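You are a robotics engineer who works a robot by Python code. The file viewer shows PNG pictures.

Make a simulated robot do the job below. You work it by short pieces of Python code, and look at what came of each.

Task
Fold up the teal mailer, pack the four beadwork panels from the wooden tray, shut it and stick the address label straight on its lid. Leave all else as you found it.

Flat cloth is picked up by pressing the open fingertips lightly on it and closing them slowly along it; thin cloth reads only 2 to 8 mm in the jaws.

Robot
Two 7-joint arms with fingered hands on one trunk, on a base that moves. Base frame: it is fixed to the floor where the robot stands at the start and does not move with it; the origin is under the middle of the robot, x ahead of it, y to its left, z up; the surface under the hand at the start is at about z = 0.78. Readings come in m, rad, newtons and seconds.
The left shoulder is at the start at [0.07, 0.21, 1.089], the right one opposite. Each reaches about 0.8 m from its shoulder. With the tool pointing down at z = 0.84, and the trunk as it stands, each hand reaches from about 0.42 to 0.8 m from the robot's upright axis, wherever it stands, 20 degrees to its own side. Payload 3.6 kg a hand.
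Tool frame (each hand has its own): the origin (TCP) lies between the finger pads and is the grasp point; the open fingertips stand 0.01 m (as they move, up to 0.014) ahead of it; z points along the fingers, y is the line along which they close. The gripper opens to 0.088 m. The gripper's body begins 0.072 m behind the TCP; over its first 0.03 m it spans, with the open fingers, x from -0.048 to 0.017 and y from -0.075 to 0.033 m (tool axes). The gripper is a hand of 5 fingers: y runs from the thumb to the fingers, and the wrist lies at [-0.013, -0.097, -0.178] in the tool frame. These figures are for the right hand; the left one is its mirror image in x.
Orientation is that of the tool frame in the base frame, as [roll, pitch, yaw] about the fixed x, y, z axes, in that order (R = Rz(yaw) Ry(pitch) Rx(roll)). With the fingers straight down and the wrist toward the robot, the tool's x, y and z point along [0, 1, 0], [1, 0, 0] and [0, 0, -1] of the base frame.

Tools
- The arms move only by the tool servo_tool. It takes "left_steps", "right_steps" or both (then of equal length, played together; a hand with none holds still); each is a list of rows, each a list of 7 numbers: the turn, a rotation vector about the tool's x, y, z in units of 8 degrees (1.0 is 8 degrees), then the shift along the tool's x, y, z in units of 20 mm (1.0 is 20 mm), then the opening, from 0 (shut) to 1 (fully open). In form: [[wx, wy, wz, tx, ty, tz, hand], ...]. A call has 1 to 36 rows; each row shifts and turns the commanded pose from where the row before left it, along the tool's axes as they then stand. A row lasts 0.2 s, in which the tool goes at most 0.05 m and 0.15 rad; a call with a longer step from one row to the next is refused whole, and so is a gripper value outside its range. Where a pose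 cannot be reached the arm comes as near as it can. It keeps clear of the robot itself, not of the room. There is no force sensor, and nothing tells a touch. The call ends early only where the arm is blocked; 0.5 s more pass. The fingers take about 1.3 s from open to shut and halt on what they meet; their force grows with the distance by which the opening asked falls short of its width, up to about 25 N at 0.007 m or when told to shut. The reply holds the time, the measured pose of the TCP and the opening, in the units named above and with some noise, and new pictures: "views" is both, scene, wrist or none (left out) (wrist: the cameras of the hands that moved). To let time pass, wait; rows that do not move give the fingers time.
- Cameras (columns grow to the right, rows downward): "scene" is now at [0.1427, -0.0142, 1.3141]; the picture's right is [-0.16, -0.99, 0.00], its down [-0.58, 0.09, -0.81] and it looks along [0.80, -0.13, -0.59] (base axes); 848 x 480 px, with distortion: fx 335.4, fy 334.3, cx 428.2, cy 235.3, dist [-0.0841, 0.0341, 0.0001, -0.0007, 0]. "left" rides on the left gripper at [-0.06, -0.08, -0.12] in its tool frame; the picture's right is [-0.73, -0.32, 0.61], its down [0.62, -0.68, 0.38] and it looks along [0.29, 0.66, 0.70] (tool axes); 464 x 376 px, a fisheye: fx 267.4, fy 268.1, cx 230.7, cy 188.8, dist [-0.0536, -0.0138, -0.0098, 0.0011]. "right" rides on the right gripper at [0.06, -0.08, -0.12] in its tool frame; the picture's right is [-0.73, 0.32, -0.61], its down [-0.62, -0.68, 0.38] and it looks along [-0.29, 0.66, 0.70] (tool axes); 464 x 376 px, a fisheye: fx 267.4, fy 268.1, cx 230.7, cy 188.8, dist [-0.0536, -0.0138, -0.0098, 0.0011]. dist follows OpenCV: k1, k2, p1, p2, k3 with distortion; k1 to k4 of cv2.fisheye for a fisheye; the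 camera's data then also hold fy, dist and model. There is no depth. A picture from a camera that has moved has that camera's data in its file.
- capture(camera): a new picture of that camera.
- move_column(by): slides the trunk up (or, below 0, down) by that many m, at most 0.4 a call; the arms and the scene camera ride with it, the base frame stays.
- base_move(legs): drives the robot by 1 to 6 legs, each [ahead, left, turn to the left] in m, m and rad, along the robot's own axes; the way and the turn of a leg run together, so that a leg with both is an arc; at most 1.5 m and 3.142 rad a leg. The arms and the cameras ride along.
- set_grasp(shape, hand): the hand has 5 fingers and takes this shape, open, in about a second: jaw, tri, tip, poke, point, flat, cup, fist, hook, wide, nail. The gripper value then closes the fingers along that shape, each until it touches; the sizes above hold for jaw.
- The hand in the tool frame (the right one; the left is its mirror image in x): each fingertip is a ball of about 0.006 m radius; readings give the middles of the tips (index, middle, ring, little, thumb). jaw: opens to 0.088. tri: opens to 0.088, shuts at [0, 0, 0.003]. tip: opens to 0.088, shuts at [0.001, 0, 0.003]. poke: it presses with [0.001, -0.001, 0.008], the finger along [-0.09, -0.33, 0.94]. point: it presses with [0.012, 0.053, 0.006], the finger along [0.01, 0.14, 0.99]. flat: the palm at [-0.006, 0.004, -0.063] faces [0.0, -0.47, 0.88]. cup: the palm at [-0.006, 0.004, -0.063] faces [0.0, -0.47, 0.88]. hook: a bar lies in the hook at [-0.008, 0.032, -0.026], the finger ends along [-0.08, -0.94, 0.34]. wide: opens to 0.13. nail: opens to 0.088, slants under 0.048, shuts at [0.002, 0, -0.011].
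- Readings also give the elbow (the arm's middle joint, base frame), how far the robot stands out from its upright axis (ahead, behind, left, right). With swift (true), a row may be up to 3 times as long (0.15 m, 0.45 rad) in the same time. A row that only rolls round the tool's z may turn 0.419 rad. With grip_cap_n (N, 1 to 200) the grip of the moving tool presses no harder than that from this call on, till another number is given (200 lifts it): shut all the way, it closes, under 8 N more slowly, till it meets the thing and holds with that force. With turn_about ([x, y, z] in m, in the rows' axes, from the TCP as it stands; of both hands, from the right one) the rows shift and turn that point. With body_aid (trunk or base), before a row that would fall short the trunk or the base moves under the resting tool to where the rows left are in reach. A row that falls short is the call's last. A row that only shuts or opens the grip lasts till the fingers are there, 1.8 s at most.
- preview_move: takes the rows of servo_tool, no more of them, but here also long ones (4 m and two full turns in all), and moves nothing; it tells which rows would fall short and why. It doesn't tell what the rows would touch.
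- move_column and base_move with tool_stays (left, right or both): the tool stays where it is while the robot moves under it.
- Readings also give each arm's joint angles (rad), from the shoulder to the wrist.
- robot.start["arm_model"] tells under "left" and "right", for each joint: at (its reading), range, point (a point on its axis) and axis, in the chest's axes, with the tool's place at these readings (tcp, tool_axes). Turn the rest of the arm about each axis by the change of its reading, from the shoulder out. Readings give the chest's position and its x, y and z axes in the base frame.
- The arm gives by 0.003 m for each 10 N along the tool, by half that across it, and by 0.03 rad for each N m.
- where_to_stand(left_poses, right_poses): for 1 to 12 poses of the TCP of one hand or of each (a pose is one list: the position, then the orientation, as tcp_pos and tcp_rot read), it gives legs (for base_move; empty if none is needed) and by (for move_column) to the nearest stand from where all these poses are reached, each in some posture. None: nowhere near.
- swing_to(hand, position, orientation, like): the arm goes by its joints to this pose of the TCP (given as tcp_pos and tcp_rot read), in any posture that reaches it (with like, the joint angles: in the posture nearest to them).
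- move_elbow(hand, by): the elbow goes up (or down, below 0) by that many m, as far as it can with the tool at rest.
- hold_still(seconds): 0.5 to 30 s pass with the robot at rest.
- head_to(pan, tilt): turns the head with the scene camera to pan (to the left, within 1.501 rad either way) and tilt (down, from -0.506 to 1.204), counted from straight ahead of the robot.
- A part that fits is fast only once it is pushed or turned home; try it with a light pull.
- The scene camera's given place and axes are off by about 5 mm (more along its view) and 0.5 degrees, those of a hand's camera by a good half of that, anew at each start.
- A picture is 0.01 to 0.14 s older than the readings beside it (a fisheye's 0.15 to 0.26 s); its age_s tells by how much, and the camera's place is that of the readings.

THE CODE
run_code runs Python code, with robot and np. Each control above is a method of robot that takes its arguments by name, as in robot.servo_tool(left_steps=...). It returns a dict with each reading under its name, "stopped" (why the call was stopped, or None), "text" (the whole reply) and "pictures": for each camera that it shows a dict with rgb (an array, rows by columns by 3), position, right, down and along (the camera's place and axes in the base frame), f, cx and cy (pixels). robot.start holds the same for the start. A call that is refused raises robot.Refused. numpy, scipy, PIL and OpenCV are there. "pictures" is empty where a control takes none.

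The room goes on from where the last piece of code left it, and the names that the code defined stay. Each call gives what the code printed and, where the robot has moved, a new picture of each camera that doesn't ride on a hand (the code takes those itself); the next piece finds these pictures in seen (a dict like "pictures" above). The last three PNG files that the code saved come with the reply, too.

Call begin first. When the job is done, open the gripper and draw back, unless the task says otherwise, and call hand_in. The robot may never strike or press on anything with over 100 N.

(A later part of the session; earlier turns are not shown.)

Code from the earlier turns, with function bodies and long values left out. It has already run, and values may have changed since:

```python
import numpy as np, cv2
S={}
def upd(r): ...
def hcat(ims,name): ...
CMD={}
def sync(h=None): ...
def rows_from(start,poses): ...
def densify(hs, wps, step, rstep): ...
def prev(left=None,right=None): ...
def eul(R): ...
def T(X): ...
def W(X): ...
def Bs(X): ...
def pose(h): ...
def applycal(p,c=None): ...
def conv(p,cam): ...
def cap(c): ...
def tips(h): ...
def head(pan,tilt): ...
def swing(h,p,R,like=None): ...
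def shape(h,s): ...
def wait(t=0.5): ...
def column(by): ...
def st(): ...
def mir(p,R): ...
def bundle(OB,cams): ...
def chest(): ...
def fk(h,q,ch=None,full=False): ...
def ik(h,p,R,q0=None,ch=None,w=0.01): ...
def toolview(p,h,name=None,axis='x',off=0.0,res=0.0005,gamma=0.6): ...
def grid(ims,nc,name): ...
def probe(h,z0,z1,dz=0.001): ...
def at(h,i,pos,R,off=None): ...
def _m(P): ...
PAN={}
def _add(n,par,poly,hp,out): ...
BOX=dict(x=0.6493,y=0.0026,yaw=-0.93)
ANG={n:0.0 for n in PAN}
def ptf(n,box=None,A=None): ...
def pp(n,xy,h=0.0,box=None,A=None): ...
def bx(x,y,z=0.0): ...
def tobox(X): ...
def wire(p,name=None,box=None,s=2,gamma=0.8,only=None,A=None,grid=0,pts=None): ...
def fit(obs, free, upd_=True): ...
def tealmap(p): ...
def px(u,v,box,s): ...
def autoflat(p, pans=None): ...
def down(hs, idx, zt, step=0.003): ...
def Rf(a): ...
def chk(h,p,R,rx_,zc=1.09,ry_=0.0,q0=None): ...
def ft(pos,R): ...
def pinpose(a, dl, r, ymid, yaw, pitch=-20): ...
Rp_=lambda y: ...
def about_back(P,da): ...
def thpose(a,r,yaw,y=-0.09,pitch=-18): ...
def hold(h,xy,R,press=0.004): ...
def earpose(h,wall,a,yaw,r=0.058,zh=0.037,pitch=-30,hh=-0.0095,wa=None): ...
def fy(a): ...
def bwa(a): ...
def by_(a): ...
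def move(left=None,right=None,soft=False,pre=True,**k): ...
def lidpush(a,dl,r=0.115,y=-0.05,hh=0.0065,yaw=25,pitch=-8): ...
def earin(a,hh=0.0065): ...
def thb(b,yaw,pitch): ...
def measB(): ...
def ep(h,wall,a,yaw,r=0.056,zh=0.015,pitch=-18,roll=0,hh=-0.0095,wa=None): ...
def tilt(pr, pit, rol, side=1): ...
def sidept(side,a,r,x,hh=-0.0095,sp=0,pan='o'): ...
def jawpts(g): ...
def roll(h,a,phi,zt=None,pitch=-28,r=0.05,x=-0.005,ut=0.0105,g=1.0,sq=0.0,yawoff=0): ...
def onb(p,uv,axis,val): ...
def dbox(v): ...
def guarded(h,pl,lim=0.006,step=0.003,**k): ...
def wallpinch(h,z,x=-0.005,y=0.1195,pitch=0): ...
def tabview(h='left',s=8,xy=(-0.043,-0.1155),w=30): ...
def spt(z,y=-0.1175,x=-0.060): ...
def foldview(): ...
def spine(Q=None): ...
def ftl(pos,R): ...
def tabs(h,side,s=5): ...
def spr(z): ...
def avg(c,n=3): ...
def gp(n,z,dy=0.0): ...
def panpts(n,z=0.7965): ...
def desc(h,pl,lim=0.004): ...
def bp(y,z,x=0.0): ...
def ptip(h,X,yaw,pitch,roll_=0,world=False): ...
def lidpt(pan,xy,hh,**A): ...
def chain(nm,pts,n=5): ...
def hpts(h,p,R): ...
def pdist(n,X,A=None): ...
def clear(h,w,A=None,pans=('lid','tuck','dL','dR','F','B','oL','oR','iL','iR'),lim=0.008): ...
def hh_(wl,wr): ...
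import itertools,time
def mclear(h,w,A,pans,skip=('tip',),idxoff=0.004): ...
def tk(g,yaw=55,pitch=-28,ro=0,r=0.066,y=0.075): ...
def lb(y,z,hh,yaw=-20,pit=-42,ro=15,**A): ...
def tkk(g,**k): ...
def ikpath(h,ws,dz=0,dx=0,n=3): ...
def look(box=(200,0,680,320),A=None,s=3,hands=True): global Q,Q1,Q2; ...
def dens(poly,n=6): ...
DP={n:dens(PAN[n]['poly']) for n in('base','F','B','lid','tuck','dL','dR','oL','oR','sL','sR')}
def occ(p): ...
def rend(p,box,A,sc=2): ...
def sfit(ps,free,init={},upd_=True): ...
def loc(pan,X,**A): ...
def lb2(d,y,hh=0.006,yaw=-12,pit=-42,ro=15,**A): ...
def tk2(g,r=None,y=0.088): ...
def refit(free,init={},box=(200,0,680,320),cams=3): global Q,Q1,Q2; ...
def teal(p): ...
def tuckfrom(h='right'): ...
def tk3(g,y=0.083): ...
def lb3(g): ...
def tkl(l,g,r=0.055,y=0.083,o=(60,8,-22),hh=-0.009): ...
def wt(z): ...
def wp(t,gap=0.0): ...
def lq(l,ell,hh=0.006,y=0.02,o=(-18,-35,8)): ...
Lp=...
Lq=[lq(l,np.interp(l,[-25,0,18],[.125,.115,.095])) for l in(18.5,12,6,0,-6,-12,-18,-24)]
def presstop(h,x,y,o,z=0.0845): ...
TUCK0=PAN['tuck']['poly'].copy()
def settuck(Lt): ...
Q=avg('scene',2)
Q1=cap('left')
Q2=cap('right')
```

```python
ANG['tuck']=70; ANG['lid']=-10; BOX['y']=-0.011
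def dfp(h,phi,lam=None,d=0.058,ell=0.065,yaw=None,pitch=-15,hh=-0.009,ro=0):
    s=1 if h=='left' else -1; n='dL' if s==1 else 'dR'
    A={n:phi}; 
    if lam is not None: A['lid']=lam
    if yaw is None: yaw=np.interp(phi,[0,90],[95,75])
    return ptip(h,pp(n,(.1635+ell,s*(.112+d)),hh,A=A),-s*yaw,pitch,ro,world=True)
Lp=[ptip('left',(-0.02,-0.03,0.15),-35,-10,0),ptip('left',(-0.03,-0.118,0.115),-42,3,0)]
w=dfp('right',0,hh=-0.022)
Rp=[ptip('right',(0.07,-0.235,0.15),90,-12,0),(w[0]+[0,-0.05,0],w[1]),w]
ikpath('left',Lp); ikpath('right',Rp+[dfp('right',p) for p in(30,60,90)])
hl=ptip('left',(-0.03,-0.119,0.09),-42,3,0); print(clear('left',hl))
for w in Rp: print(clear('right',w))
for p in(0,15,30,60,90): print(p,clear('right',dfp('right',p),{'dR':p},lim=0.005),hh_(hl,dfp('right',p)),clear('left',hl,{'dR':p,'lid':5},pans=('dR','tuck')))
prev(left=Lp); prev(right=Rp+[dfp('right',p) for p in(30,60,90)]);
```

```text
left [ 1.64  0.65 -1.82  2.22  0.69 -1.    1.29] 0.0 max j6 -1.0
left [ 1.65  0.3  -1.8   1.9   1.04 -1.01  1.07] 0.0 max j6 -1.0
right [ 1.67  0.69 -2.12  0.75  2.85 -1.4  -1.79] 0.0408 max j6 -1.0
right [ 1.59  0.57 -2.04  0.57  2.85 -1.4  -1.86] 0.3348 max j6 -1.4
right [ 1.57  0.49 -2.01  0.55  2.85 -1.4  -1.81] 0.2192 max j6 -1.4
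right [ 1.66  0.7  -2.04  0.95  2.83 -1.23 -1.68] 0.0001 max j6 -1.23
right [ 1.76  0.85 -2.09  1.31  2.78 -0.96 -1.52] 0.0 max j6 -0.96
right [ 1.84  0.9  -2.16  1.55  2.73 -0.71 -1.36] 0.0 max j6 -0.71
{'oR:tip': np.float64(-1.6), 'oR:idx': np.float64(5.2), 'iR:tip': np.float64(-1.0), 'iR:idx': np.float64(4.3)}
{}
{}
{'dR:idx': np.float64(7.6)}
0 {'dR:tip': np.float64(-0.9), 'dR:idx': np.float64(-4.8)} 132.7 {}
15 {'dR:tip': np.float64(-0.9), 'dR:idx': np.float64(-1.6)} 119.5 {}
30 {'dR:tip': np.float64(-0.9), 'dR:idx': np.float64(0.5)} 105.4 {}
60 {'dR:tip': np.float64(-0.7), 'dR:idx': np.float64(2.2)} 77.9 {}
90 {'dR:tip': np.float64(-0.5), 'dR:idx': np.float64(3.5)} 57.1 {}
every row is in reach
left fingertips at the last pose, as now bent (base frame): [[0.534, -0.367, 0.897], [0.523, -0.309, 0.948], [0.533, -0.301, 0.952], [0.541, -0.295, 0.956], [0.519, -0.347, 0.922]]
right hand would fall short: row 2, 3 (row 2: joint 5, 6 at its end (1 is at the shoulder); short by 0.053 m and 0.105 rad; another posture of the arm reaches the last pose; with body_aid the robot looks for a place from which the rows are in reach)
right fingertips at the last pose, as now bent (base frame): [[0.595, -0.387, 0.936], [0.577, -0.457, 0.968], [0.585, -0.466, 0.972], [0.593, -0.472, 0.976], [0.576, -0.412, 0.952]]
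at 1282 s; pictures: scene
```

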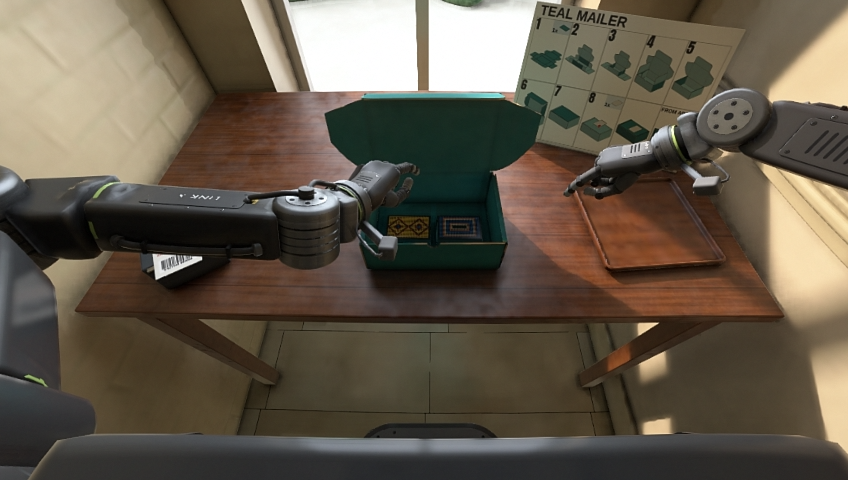

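```python
c=chest(); ch=(c[0]+[0.09,0,-0.02],c[1])
for yaw,pit,ro in itertools.product((75,85,95),(-25,-35,-45),(0,-12)):
    w=dfp('right',0,yaw=yaw,pitch=pit,ro=ro); q,e=ik('right',*w,ch=ch)
    print(yaw,pit,ro,np.round(q,2),round(e,3),{k:float(v) for k,v in clear('right',w,lim=0.006).items()})
print(np.round(ik('left',*hl,ch=ch)[0],2))
print({k:v for k,v in S.items() if 'stand' in k or 'ahead' in k})
```

```text
75 -25 0 [ 1.49  1.13 -1.74  1.56  2.66 -0.86 -1.46] 0.0 {'dR:tip': -0.7, 'dR:idx': -8.6}
75 -25 -12 [ 1.49  1.23 -1.74  1.74  2.58 -0.62 -1.51] 0.0 {'dR:tip': -0.4, 'dR:idx': -7.6}
75 -35 0 [ 1.3   1.13 -1.59  1.5   2.85 -0.89 -1.67] 0.0 {'dR:tip': -0.7, 'dR:idx': -6.9}
75 -35 -12 [ 1.24  1.23 -1.54  1.69  2.85 -0.64 -1.8 ] 0.0 {'dR:tip': -0.4, 'dR:idx': -7.5}
75 -45 0 [ 0.93  1.08 -1.18  1.43  2.85 -0.98 -1.74] 0.0 {'dR:tip': -0.7, 'dR:idx': -6.9}
75 -45 -12 [ 0.75  1.16 -1.02  1.62  2.85 -0.74 -1.87] 0.0 {'dR:tip': -0.4, 'dR:idx': -7.5}
85 -25 0 [ 1.47  1.02 -1.7   1.37  2.69 -1.09 -1.57] 0.0 {'dR:tip': -0.8, 'dR:idx': -6.0}
85 -25 -12 [ 1.46  1.14 -1.69  1.56  2.66 -0.85 -1.66] 0.0 {'dR:tip': -0.5, 'dR:idx': -8.0}
85 -35 0 [ 1.33  1.01 -1.61  1.29  2.85 -1.14 -1.72] 0.0 {'dR:tip': -0.8, 'dR:idx': -4.6}
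85 -35 -12 [ 1.28  1.13 -1.56  1.5   2.85 -0.9  -1.85] 0.0 {'dR:tip': -0.5, 'dR:idx': -7.8}
85 -45 0 [ 1.06  0.95 -1.29  1.21  2.85 -1.23 -1.77] 0.0 {'dR:tip': -0.8, 'dR:idx': -4.3}
85 -45 -12 [ 0.92  1.06 -1.16  1.42  2.85 -0.99 -1.89] 0.0 {'dR:tip': -0.6, 'dR:idx': -7.6}
95 -25 0 [ 1.45  0.88 -1.67  1.15  2.69 -1.33 -1.67] 0.0 {'dR:tip': -0.9, 'dR:idx': -3.3}
95 -25 -12 [ 1.44  1.02 -1.65  1.37  2.68 -1.09 -1.77] 0.0 {'dR:tip': -0.6, 'dR:idx': -7.6}
95 -35 0 [ 1.33  0.86 -1.58  1.05  2.82 -1.4  -1.77] 0.0 {'dR:tip': -0.9, 'dR:idx': -2.2}
95 -35 -12 [ 1.31  1.   -1.57  1.28  2.84 -1.15 -1.89] 0.0 {'dR:tip': -0.7, 'dR:idx': -5.5}
95 -45 0 [ 1.16  0.85 -1.39  1.05  2.85 -1.4  -1.8 ] 0.1 {'dR:tip': -0.9, 'dR:idx': -1.6}
95 -45 -12 [ 1.06  0.94 -1.28  1.19  2.85 -1.25 -1.91] 0.0 {'dR:tip': -0.7, 'dR:idx': -5.0}
[ 1.55  0.29 -1.74  2.19  0.88 -1.25  1.31]
{'stands out': [0.551, 0.267, 0.487, 0.558]}
at 1282 s; pictures: none, as the robot has not moved
```

```python
move(left=Lp,step=0.02)
r=robot.base_move(legs=[[0.075,0,0]],tool_stays='both'); print(r['stopped']); upd(r); sync(); st(); print(chest()[0])
refit(['x','y','yaw','lid'],box=(180,0,700,346))
def dfp(h,phi,lam=None,d=0.057,ell=0.062,yaw=None,pitch=-25,hh=-0.009,ro=0):
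    s=1 if h=='left' else -1; n='dL' if s==1 else 'dR'
    A={n:phi}; 
    if lam is not None: A['lid']=lam
    if yaw is None: yaw=np.interp(phi,[0,90],[82,72])
    return ptip(h,pp(n,(.1635+ell,s*(.112+d)),hh,A=A),-s*yaw,pitch,ro,world=True)
w=dfp('right',0,hh=-0.03)
Rp=[ptip('right',(0.07,-0.235,0.15),78,-15,0),(w[0]+[0,-0.05,0],w[1]),w]
for w in Rp: print(clear('right',w))
ikpath('right',Rp+[dfp('right',p) for p in(30,60,90)]); prev(right=Rp+[dfp('right',p) for p in(30,60,90)]);
```

```text
left t=1284.5 [ 0.5426 -0.0846  0.9005] err mm [-0.2  0.1  0.7] deg [-0.   0.1 -0.2] w 0.0805
None
left [ 0.5418 -0.0856  0.9013] q [1.658, 0.29, -1.826, 2.152, 0.922, -1.131, 1.335] elb [0.5399 0.2649 1.156 ] w 0.0805
right [ 0.5825 -0.2926  0.9112] q [1.826, 1.452, -1.993, 2.042, 1.941, -0.881, -0.735] elb [ 0.2957 -0.5176  1.1388] w 0.0
[ 0.1684 -0.0042  1.1337]
{'x': np.float64(0.6063), 'y': np.float64(-0.0117), 'yaw': np.float64(-0.3073), 'lid': np.float64(-9.7025)} 30621
{}
{}
{}
right [ 1.6   1.17 -1.83  1.46  2.54 -1.05 -1.45] 0.0 max j6 -0.89
right [ 1.42  0.93 -1.72  1.05  2.77 -1.22 -1.71] 0.0 max j6 -1.09
right [ 1.43  0.91 -1.73  1.19  2.75 -1.08 -1.64] 0.0 max j6 -1.08
right [ 1.46  1.12 -1.76  1.55  2.7  -0.88 -1.55] 0.0 max j6 -0.88
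right [ 1.49  1.2  -1.8   1.75  2.64 -0.72 -1.46] 0.0 max j6 -0.72
right [ 1.52  1.22 -1.84  1.9   2.56 -0.55 -1.33] 0.0 max j6 -0.55
every row is in reach
right fingertips at the last pose, as now bent (base frame): [[0.596, -0.389, 0.933], [0.571, -0.461, 0.952], [0.579, -0.471, 0.955], [0.586, -0.479, 0.959], [0.574, -0.415, 0.942]]
at 1287 s; pictures: scene, a.png, b.png
```

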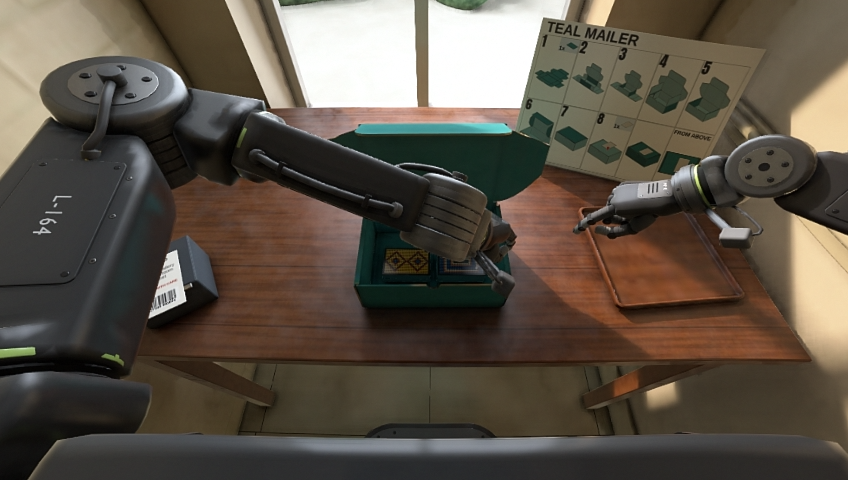

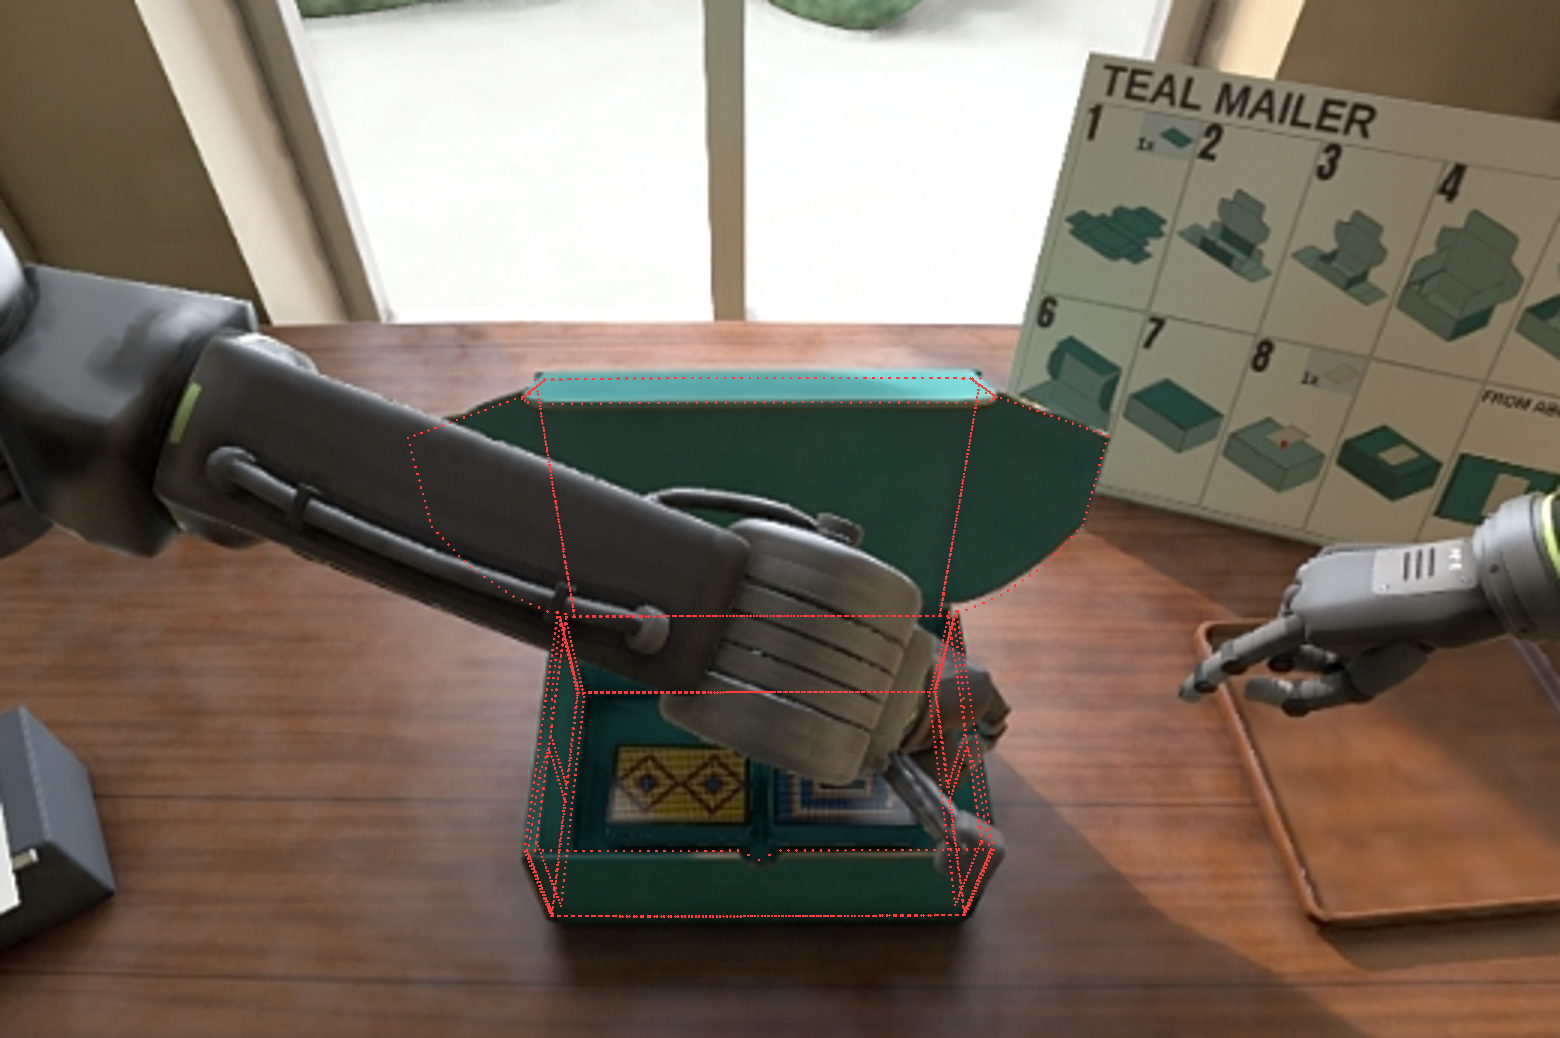

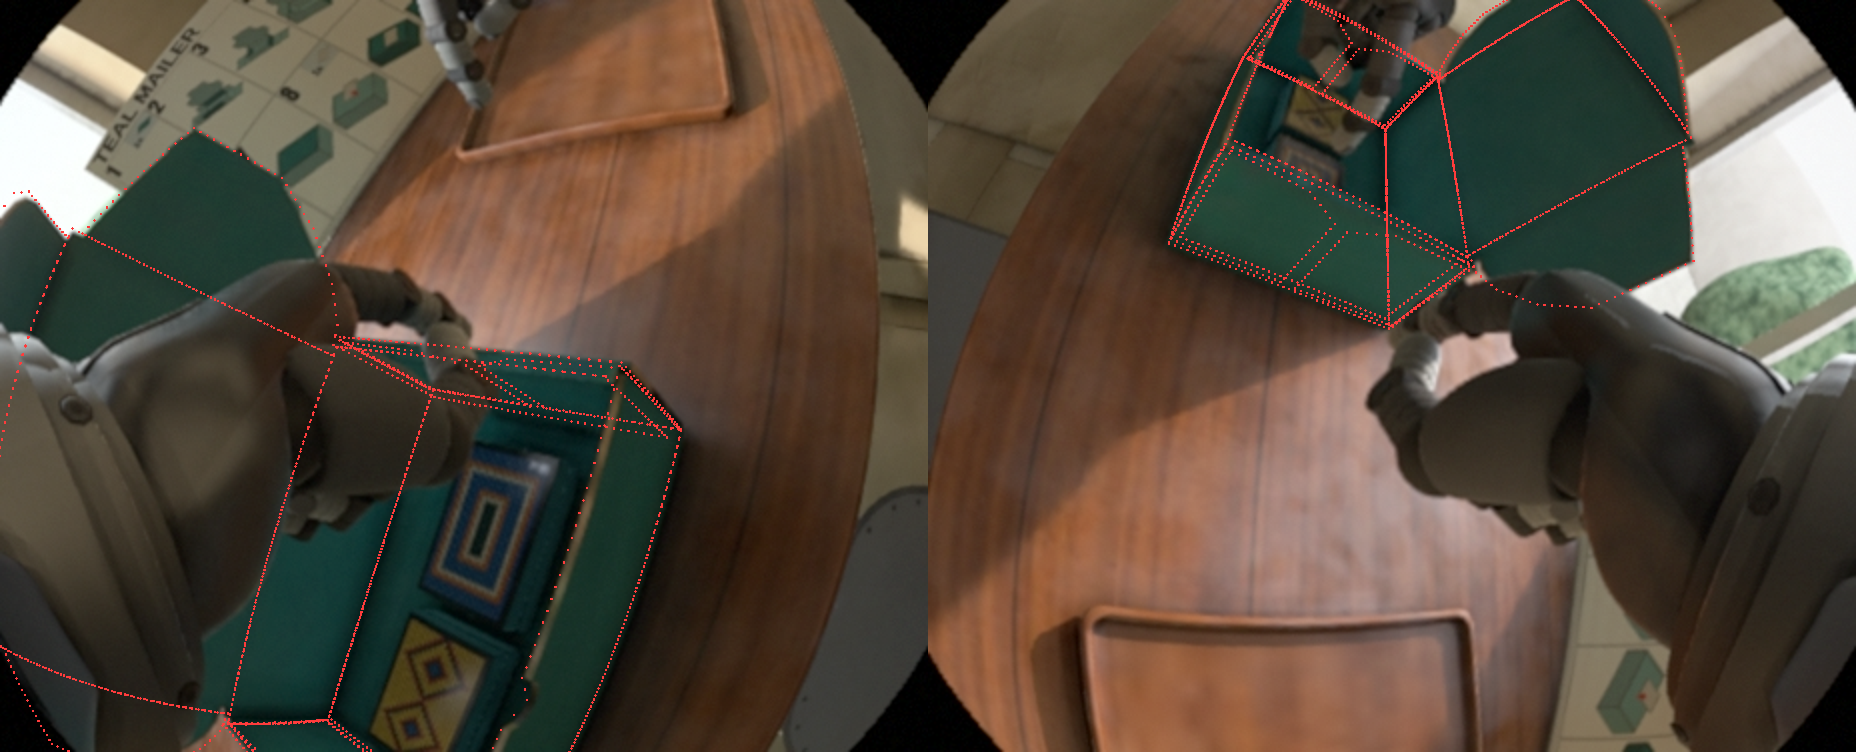

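```python
presstop('left',-0.025,-0.119,(-42,3,0),0.085)
move(right=Rp,step=0.02)
move(right=[dfp('right',p) for p in np.arange(-10,46,5)],step=0.005)
refit(['x','y','yaw','lid','dR'],dict(dR=35,lid=-3),box=(180,0,700,346))
print(loc('dR',tips('right')[0]))
```

```text
press left [-0.0258 -0.1189  0.0877] [0.1 0.6 3.2]
right t=1293.4 [ 0.7291 -0.2308  0.899 ] err mm [0.7 0.1 1. ] deg [-0.1  0.1  0. ] w 0.0
right t=1299.0 [ 0.6613 -0.2222  0.9084] err mm [ 0.5 -1.8  0.7] deg [ 0.1 -0.   0.1] w 0.081
{'x': np.float64(0.606), 'y': np.float64(-0.0098), 'yaw': np.float64(-0.4262), 'lid': np.float64(8.4885), 'dR': np.float64(24.1886)} 25634
[ 0.2316 -0.1636 -0.0101]
at 1299 s; pictures: scene, a.png, b.png
```

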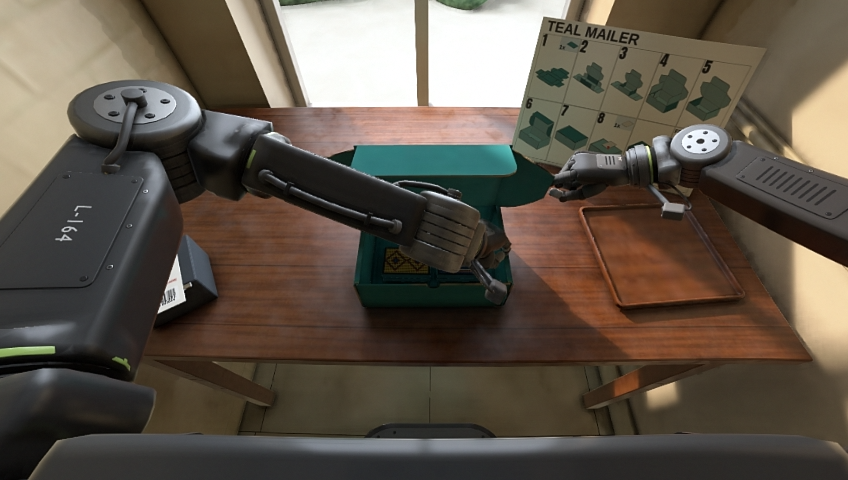

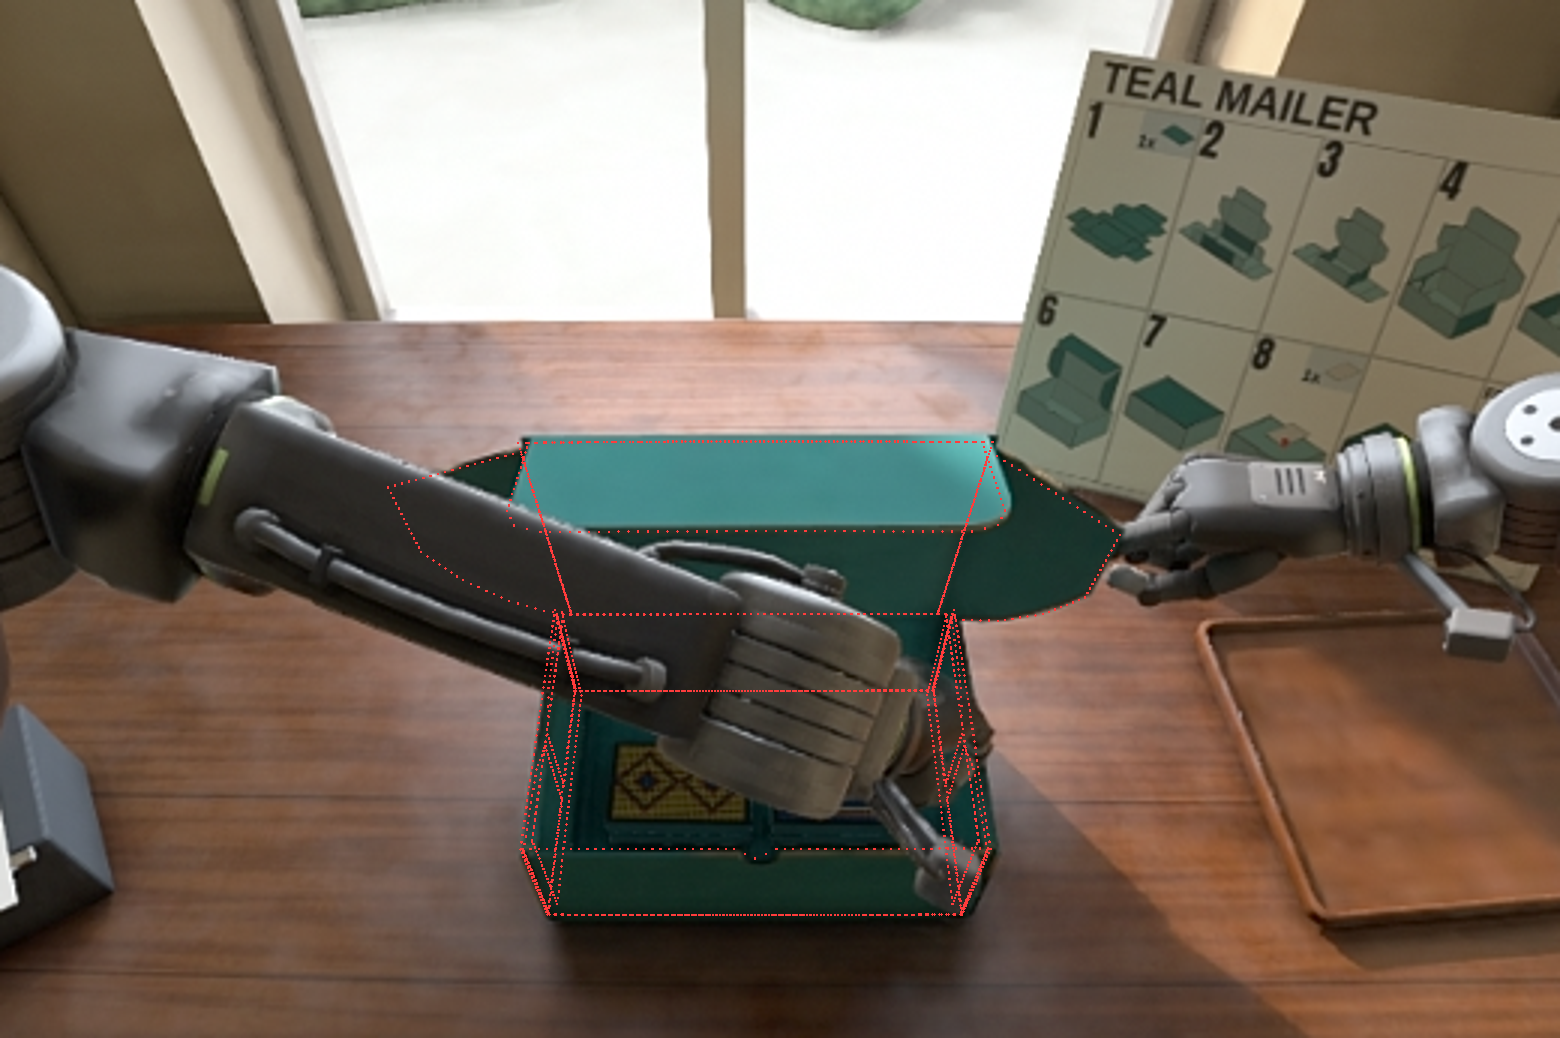

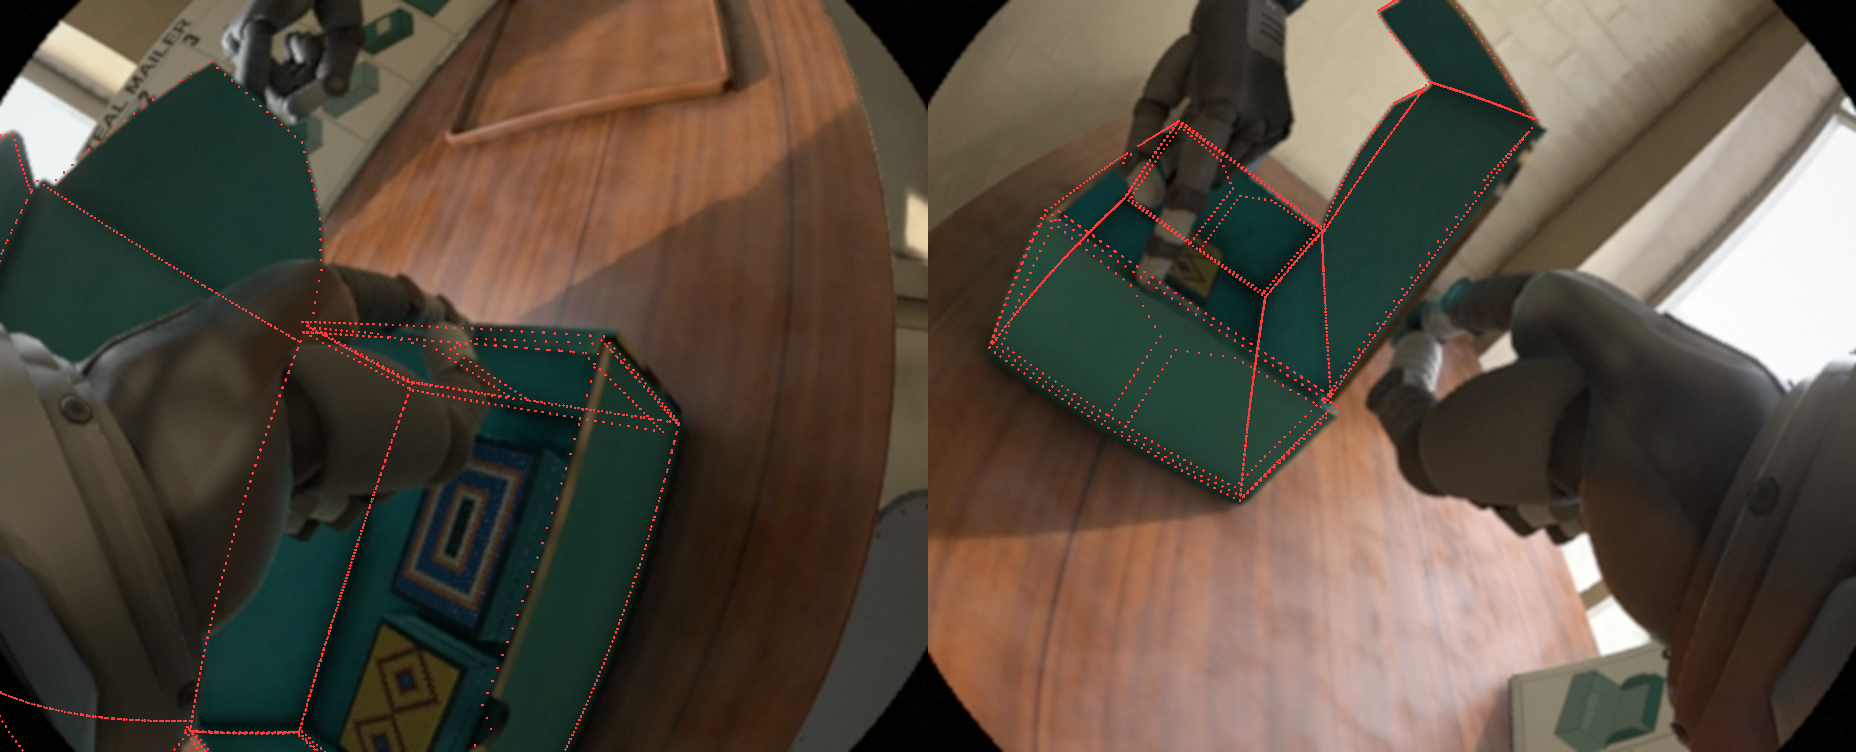

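```python
move(right=[dfp('right',p,d=0.053,ell=0.066) for p in np.arange(30,66,5)],step=0.004)
refit(['x','y','yaw','lid','dR'],dict(dR=55,lid=12),box=(180,0,700,346))
print(loc('dR',tips('right')[0]))
```

```text
right t=1302.8 [ 0.6292 -0.204   0.8977] err mm [ 1.1 -1.8 -1.4] deg [ 0.1  0.3 -0.2] w 0.0
{'x': np.float64(0.6066), 'y': np.float64(-0.0097), 'yaw': np.float64(-0.3193), 'lid': np.float64(14.4688), 'dR': np.float64(62.4897)} 25253
[ 0.2313 -0.16   -0.0115]
at 1303 s; pictures: scene, a.png, b.png
```

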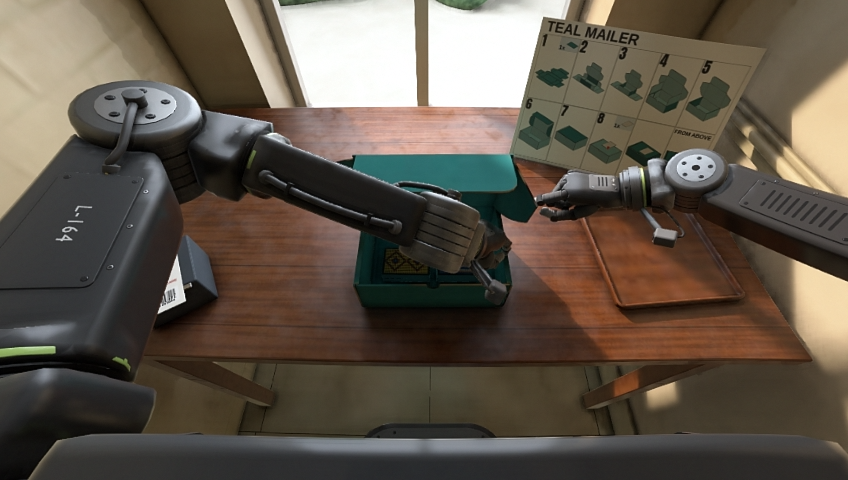

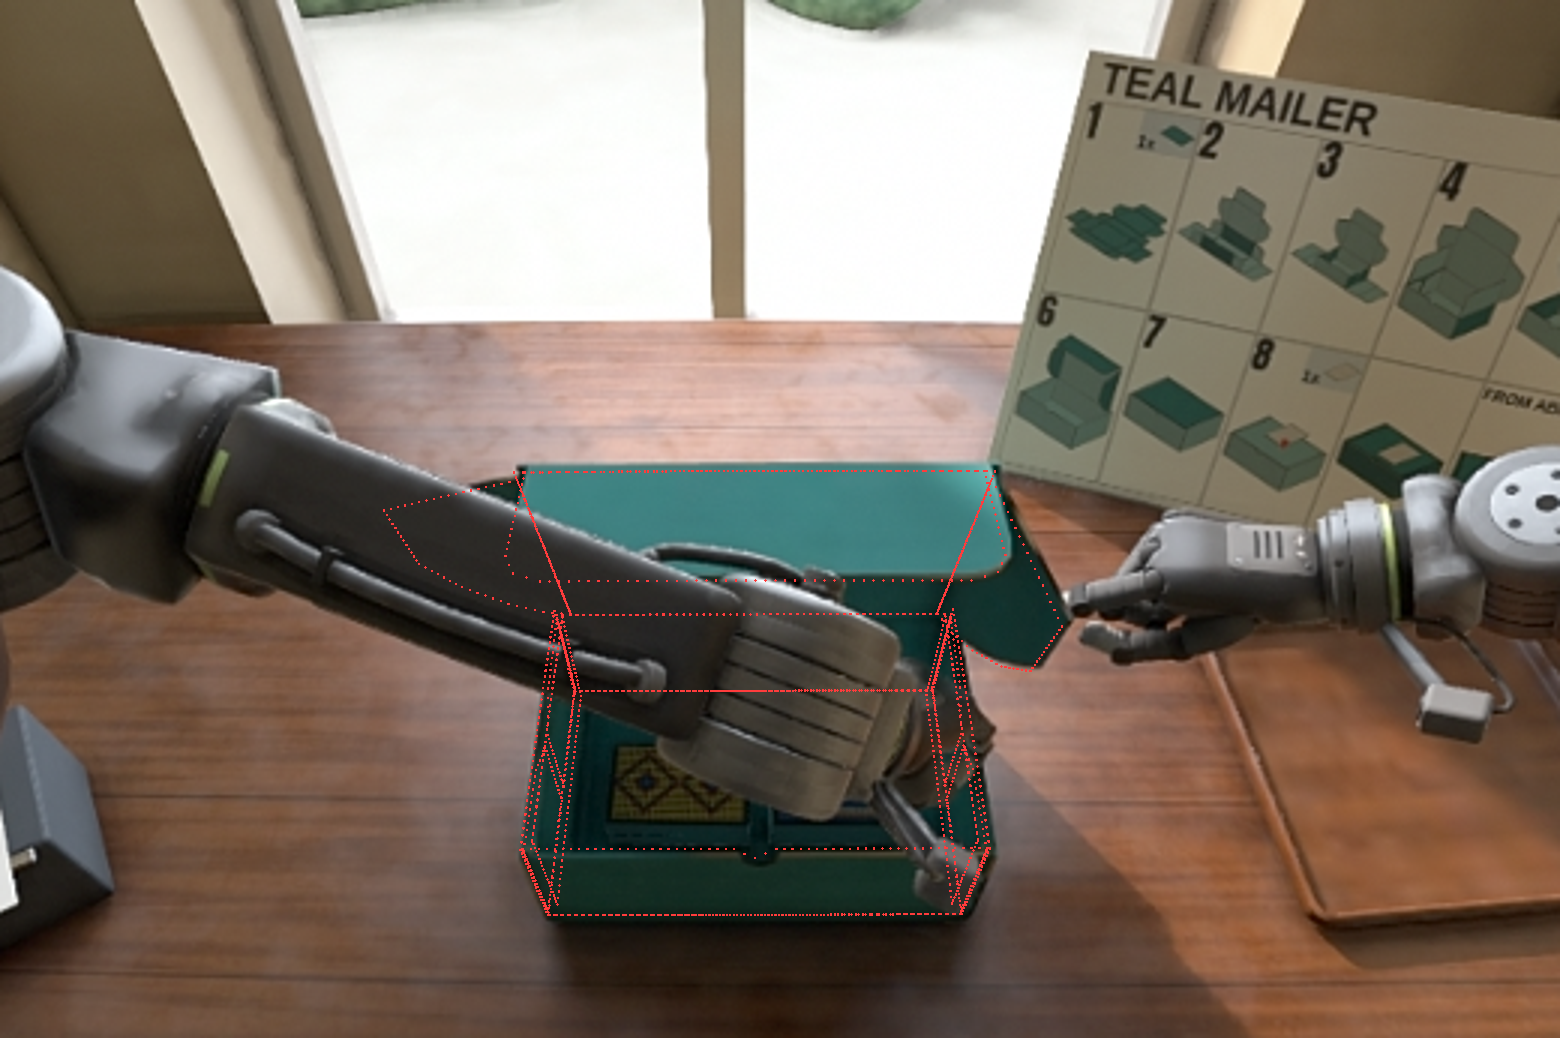

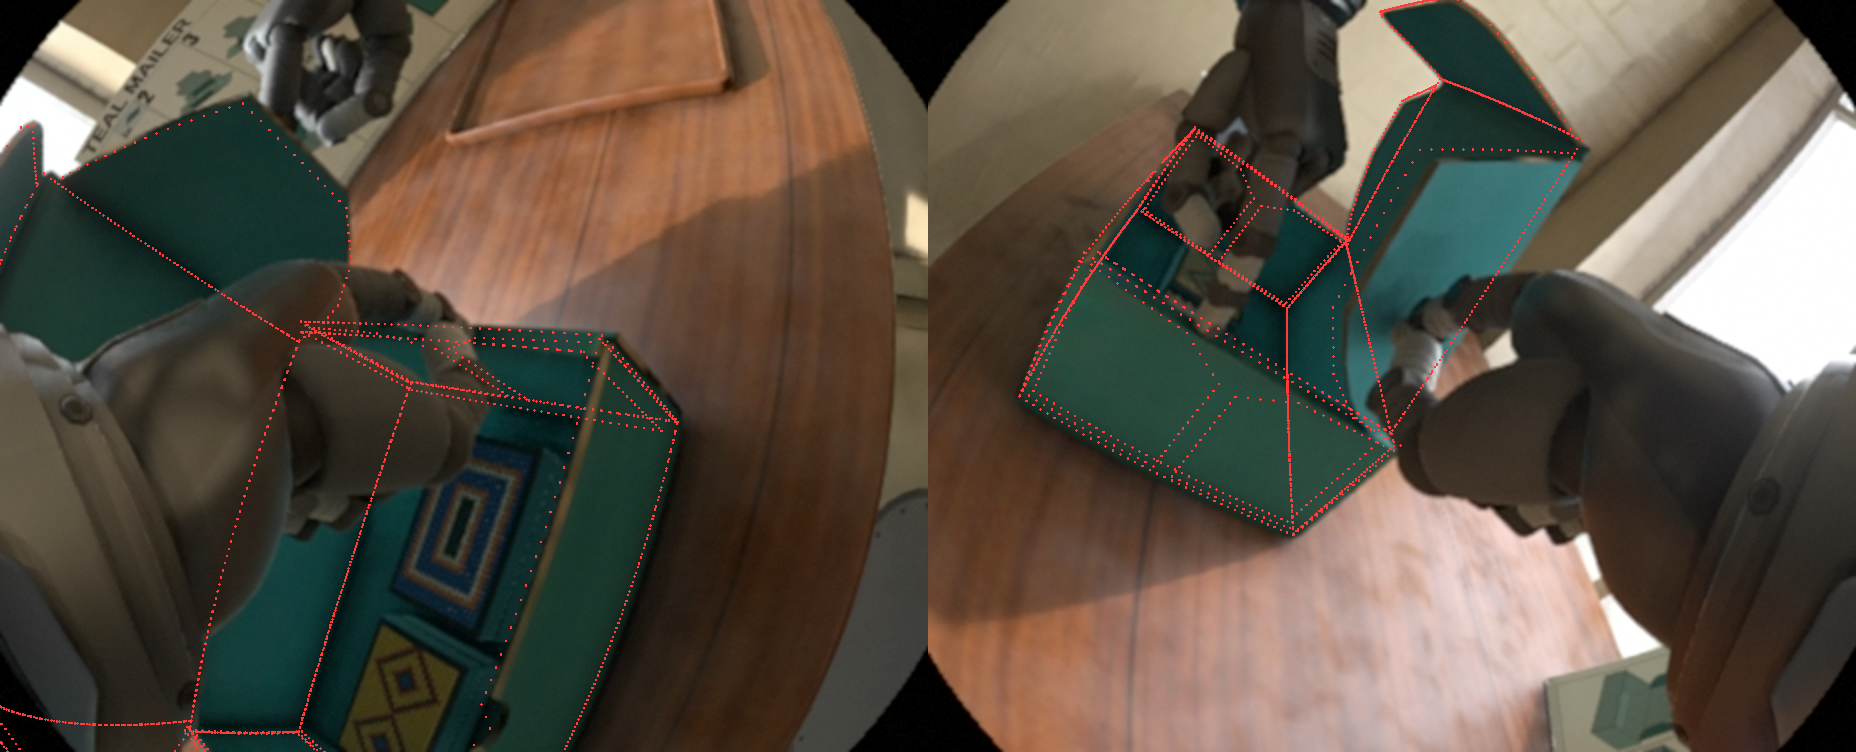

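```python
ps=np.arange(65,96,5)
move(right=[dfp('right',p,lam=np.interp(p,[60,95],[14,7]),d=0.048,ell=0.068) for p in ps],step=0.004)
refit(['x','y','yaw','lid','dR'],dict(dR=92,lid=9),box=(180,0,700,346))
print(loc('dR',tips('right')[0]))
```

```text
right t=1306.0 [ 0.6218 -0.1776  0.9008] err mm [-1.8 -1.5 -1. ] deg [-0.1  0.1  0.2] w 0.0
{'x': np.float64(0.6066), 'y': np.float64(-0.0102), 'yaw': np.float64(-0.6372), 'lid': np.float64(8.2527), 'dR': np.float64(97.2108)} 25988
[ 0.2302 -0.1607 -0.0127]
at 1306 s; pictures: scene, a.png, b.png
```

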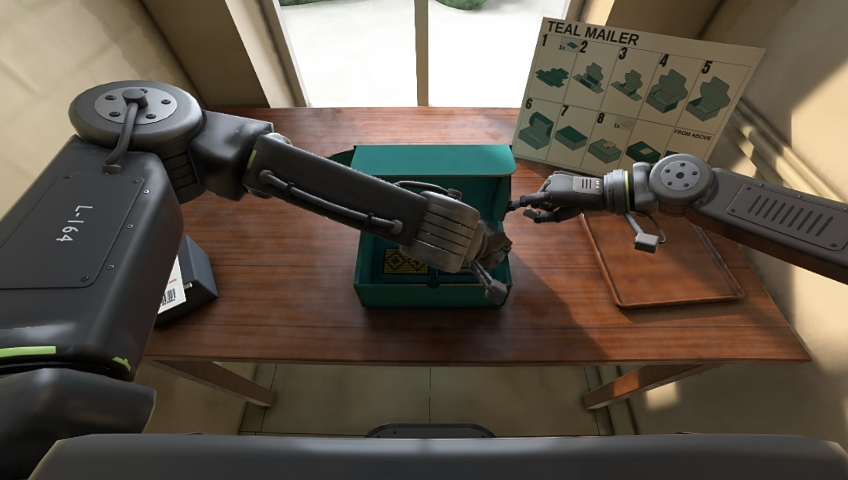

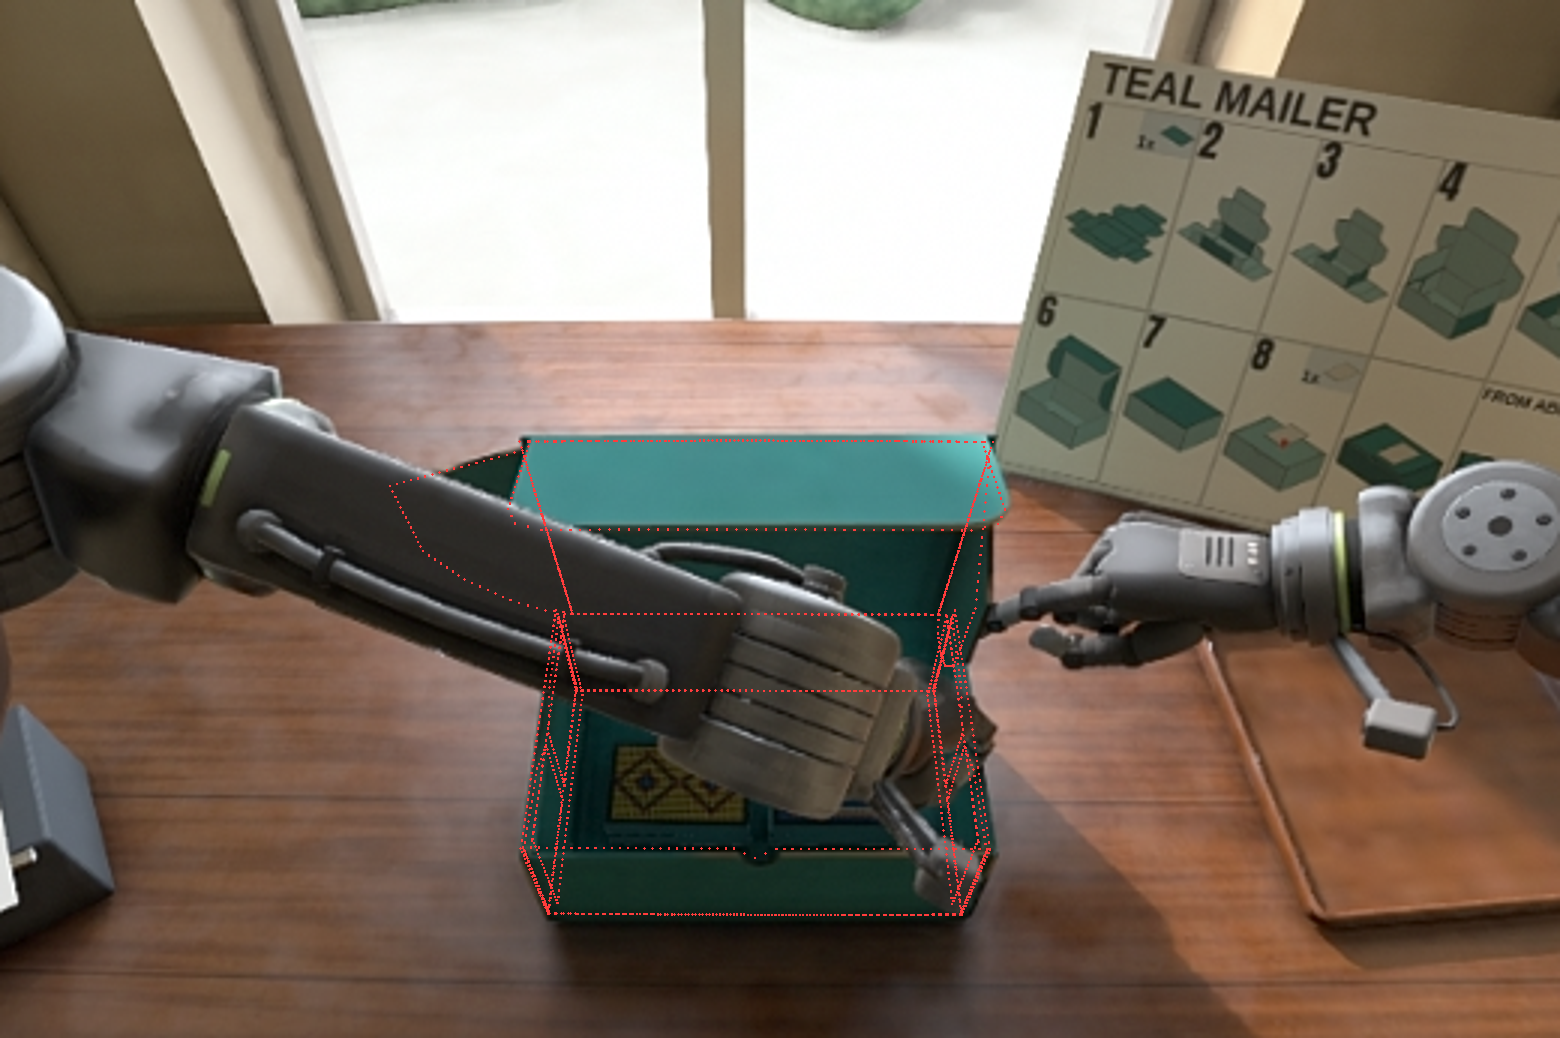

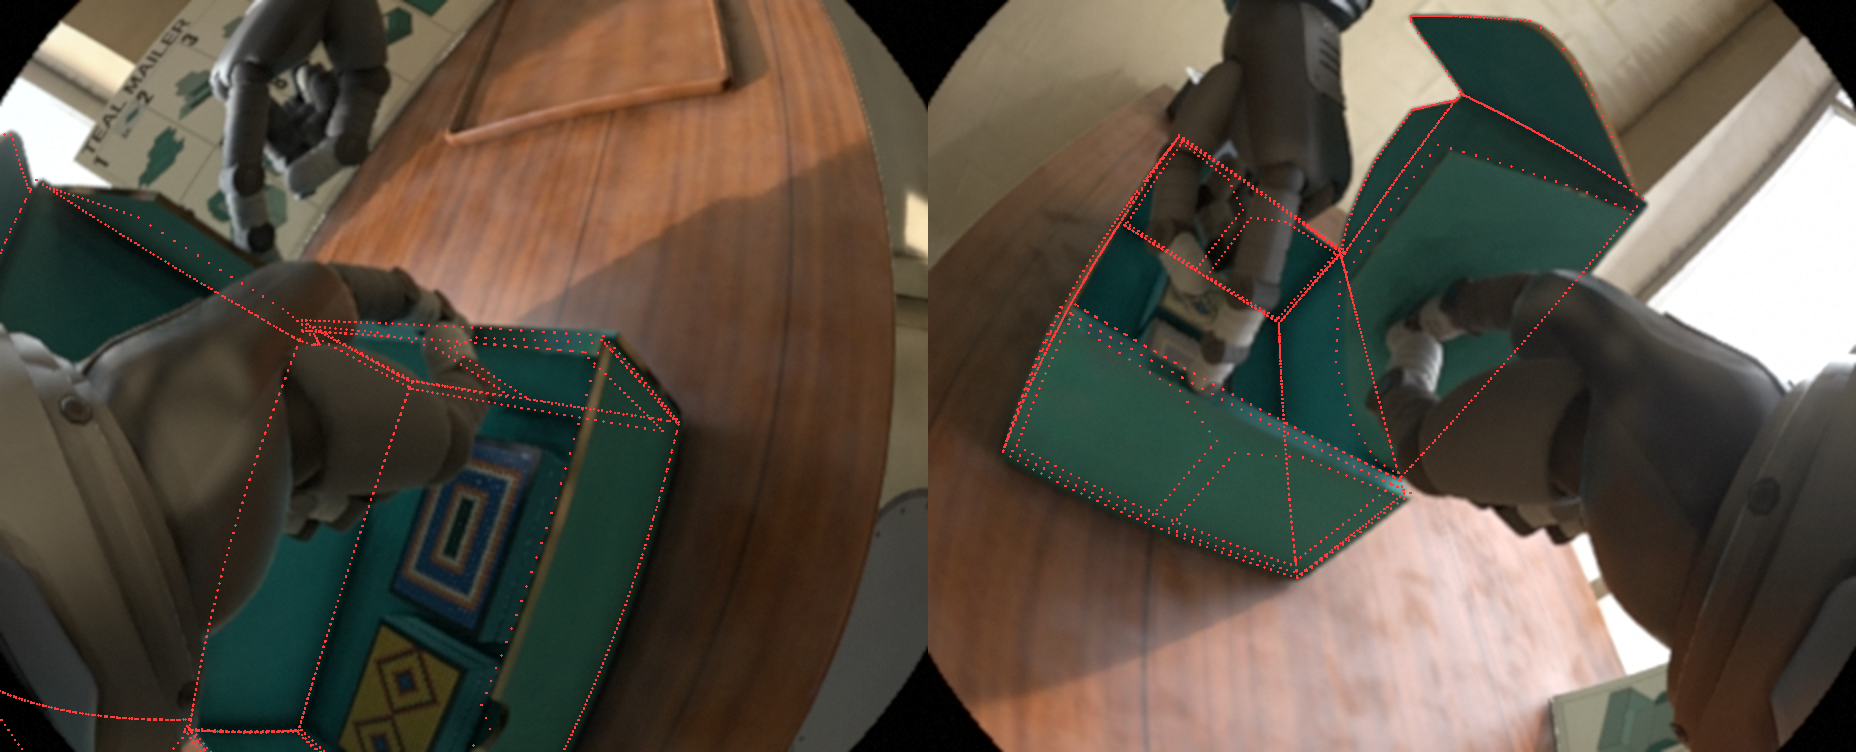

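```python
move(right=[dfp('right',93,lam=l,d=0.047,ell=0.068) for l in(4,0,-5,-10,-15,-20)],step=0.004)
move(right=[dfp('right',p,lam=l,d=0.047,ell=0.068,hh=hh,yaw=72) for p,l,hh in[(80,-18,-0.009),(65,-14,-0.009),(50,-10,-0.012),(50,-8,-0.04)]],step=0.008)
move(right=[ptip('right',(0.02,-0.24,0.16),65,-10,0)],left=[ptip('left',(-0.025,-0.115,0.115),-42,3,0)],step=0.015)
move(left=[ptip('left',(-0.03,0.05,0.15),-45,0,0),ptip('left',(-0.01,0.23,0.15),-65,0,0)],step=0.025)
refit(['x','y','yaw','lid','dR'],dict(dR=58,lid=-5),box=(180,0,700,346))
```

```text
right t=1308.8 [ 0.6578 -0.1804  0.9194] err mm [ 0.3 -1.6 -1.6] deg [0.1 0.1 0.1] w 0.0803
right t=1311.4 [ 0.6777 -0.2329  0.9099] err mm [-0.1  0.5 -0.1] deg [ 0.1  0.1 -0. ] w 0.0002
left t=1313.7 [ 0.5496 -0.0783  0.9003] err mm [1.5 1.9 0.5] deg [ 0.2  0.3 -0. ] w 0.0001
right t=1313.7 [ 0.6111 -0.3019  0.9316] err mm [ 0.2  1.1 -1. ] deg [ 0.  -0.  -0.2] w 0.0002
left t=1317.4 [0.5884 0.2764 0.9299] err mm [ 1.5  2.8 -2.1] deg [-0.2  0.1 -0.2] w 0.0001
{'x': np.float64(0.6063), 'y': np.float64(-0.0115), 'yaw': np.float64(-0.5084), 'lid': np.float64(0.6907), 'dR': np.float64(68.2604)} 10374
at 1317 s; pictures: scene, a.png, b.png
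```

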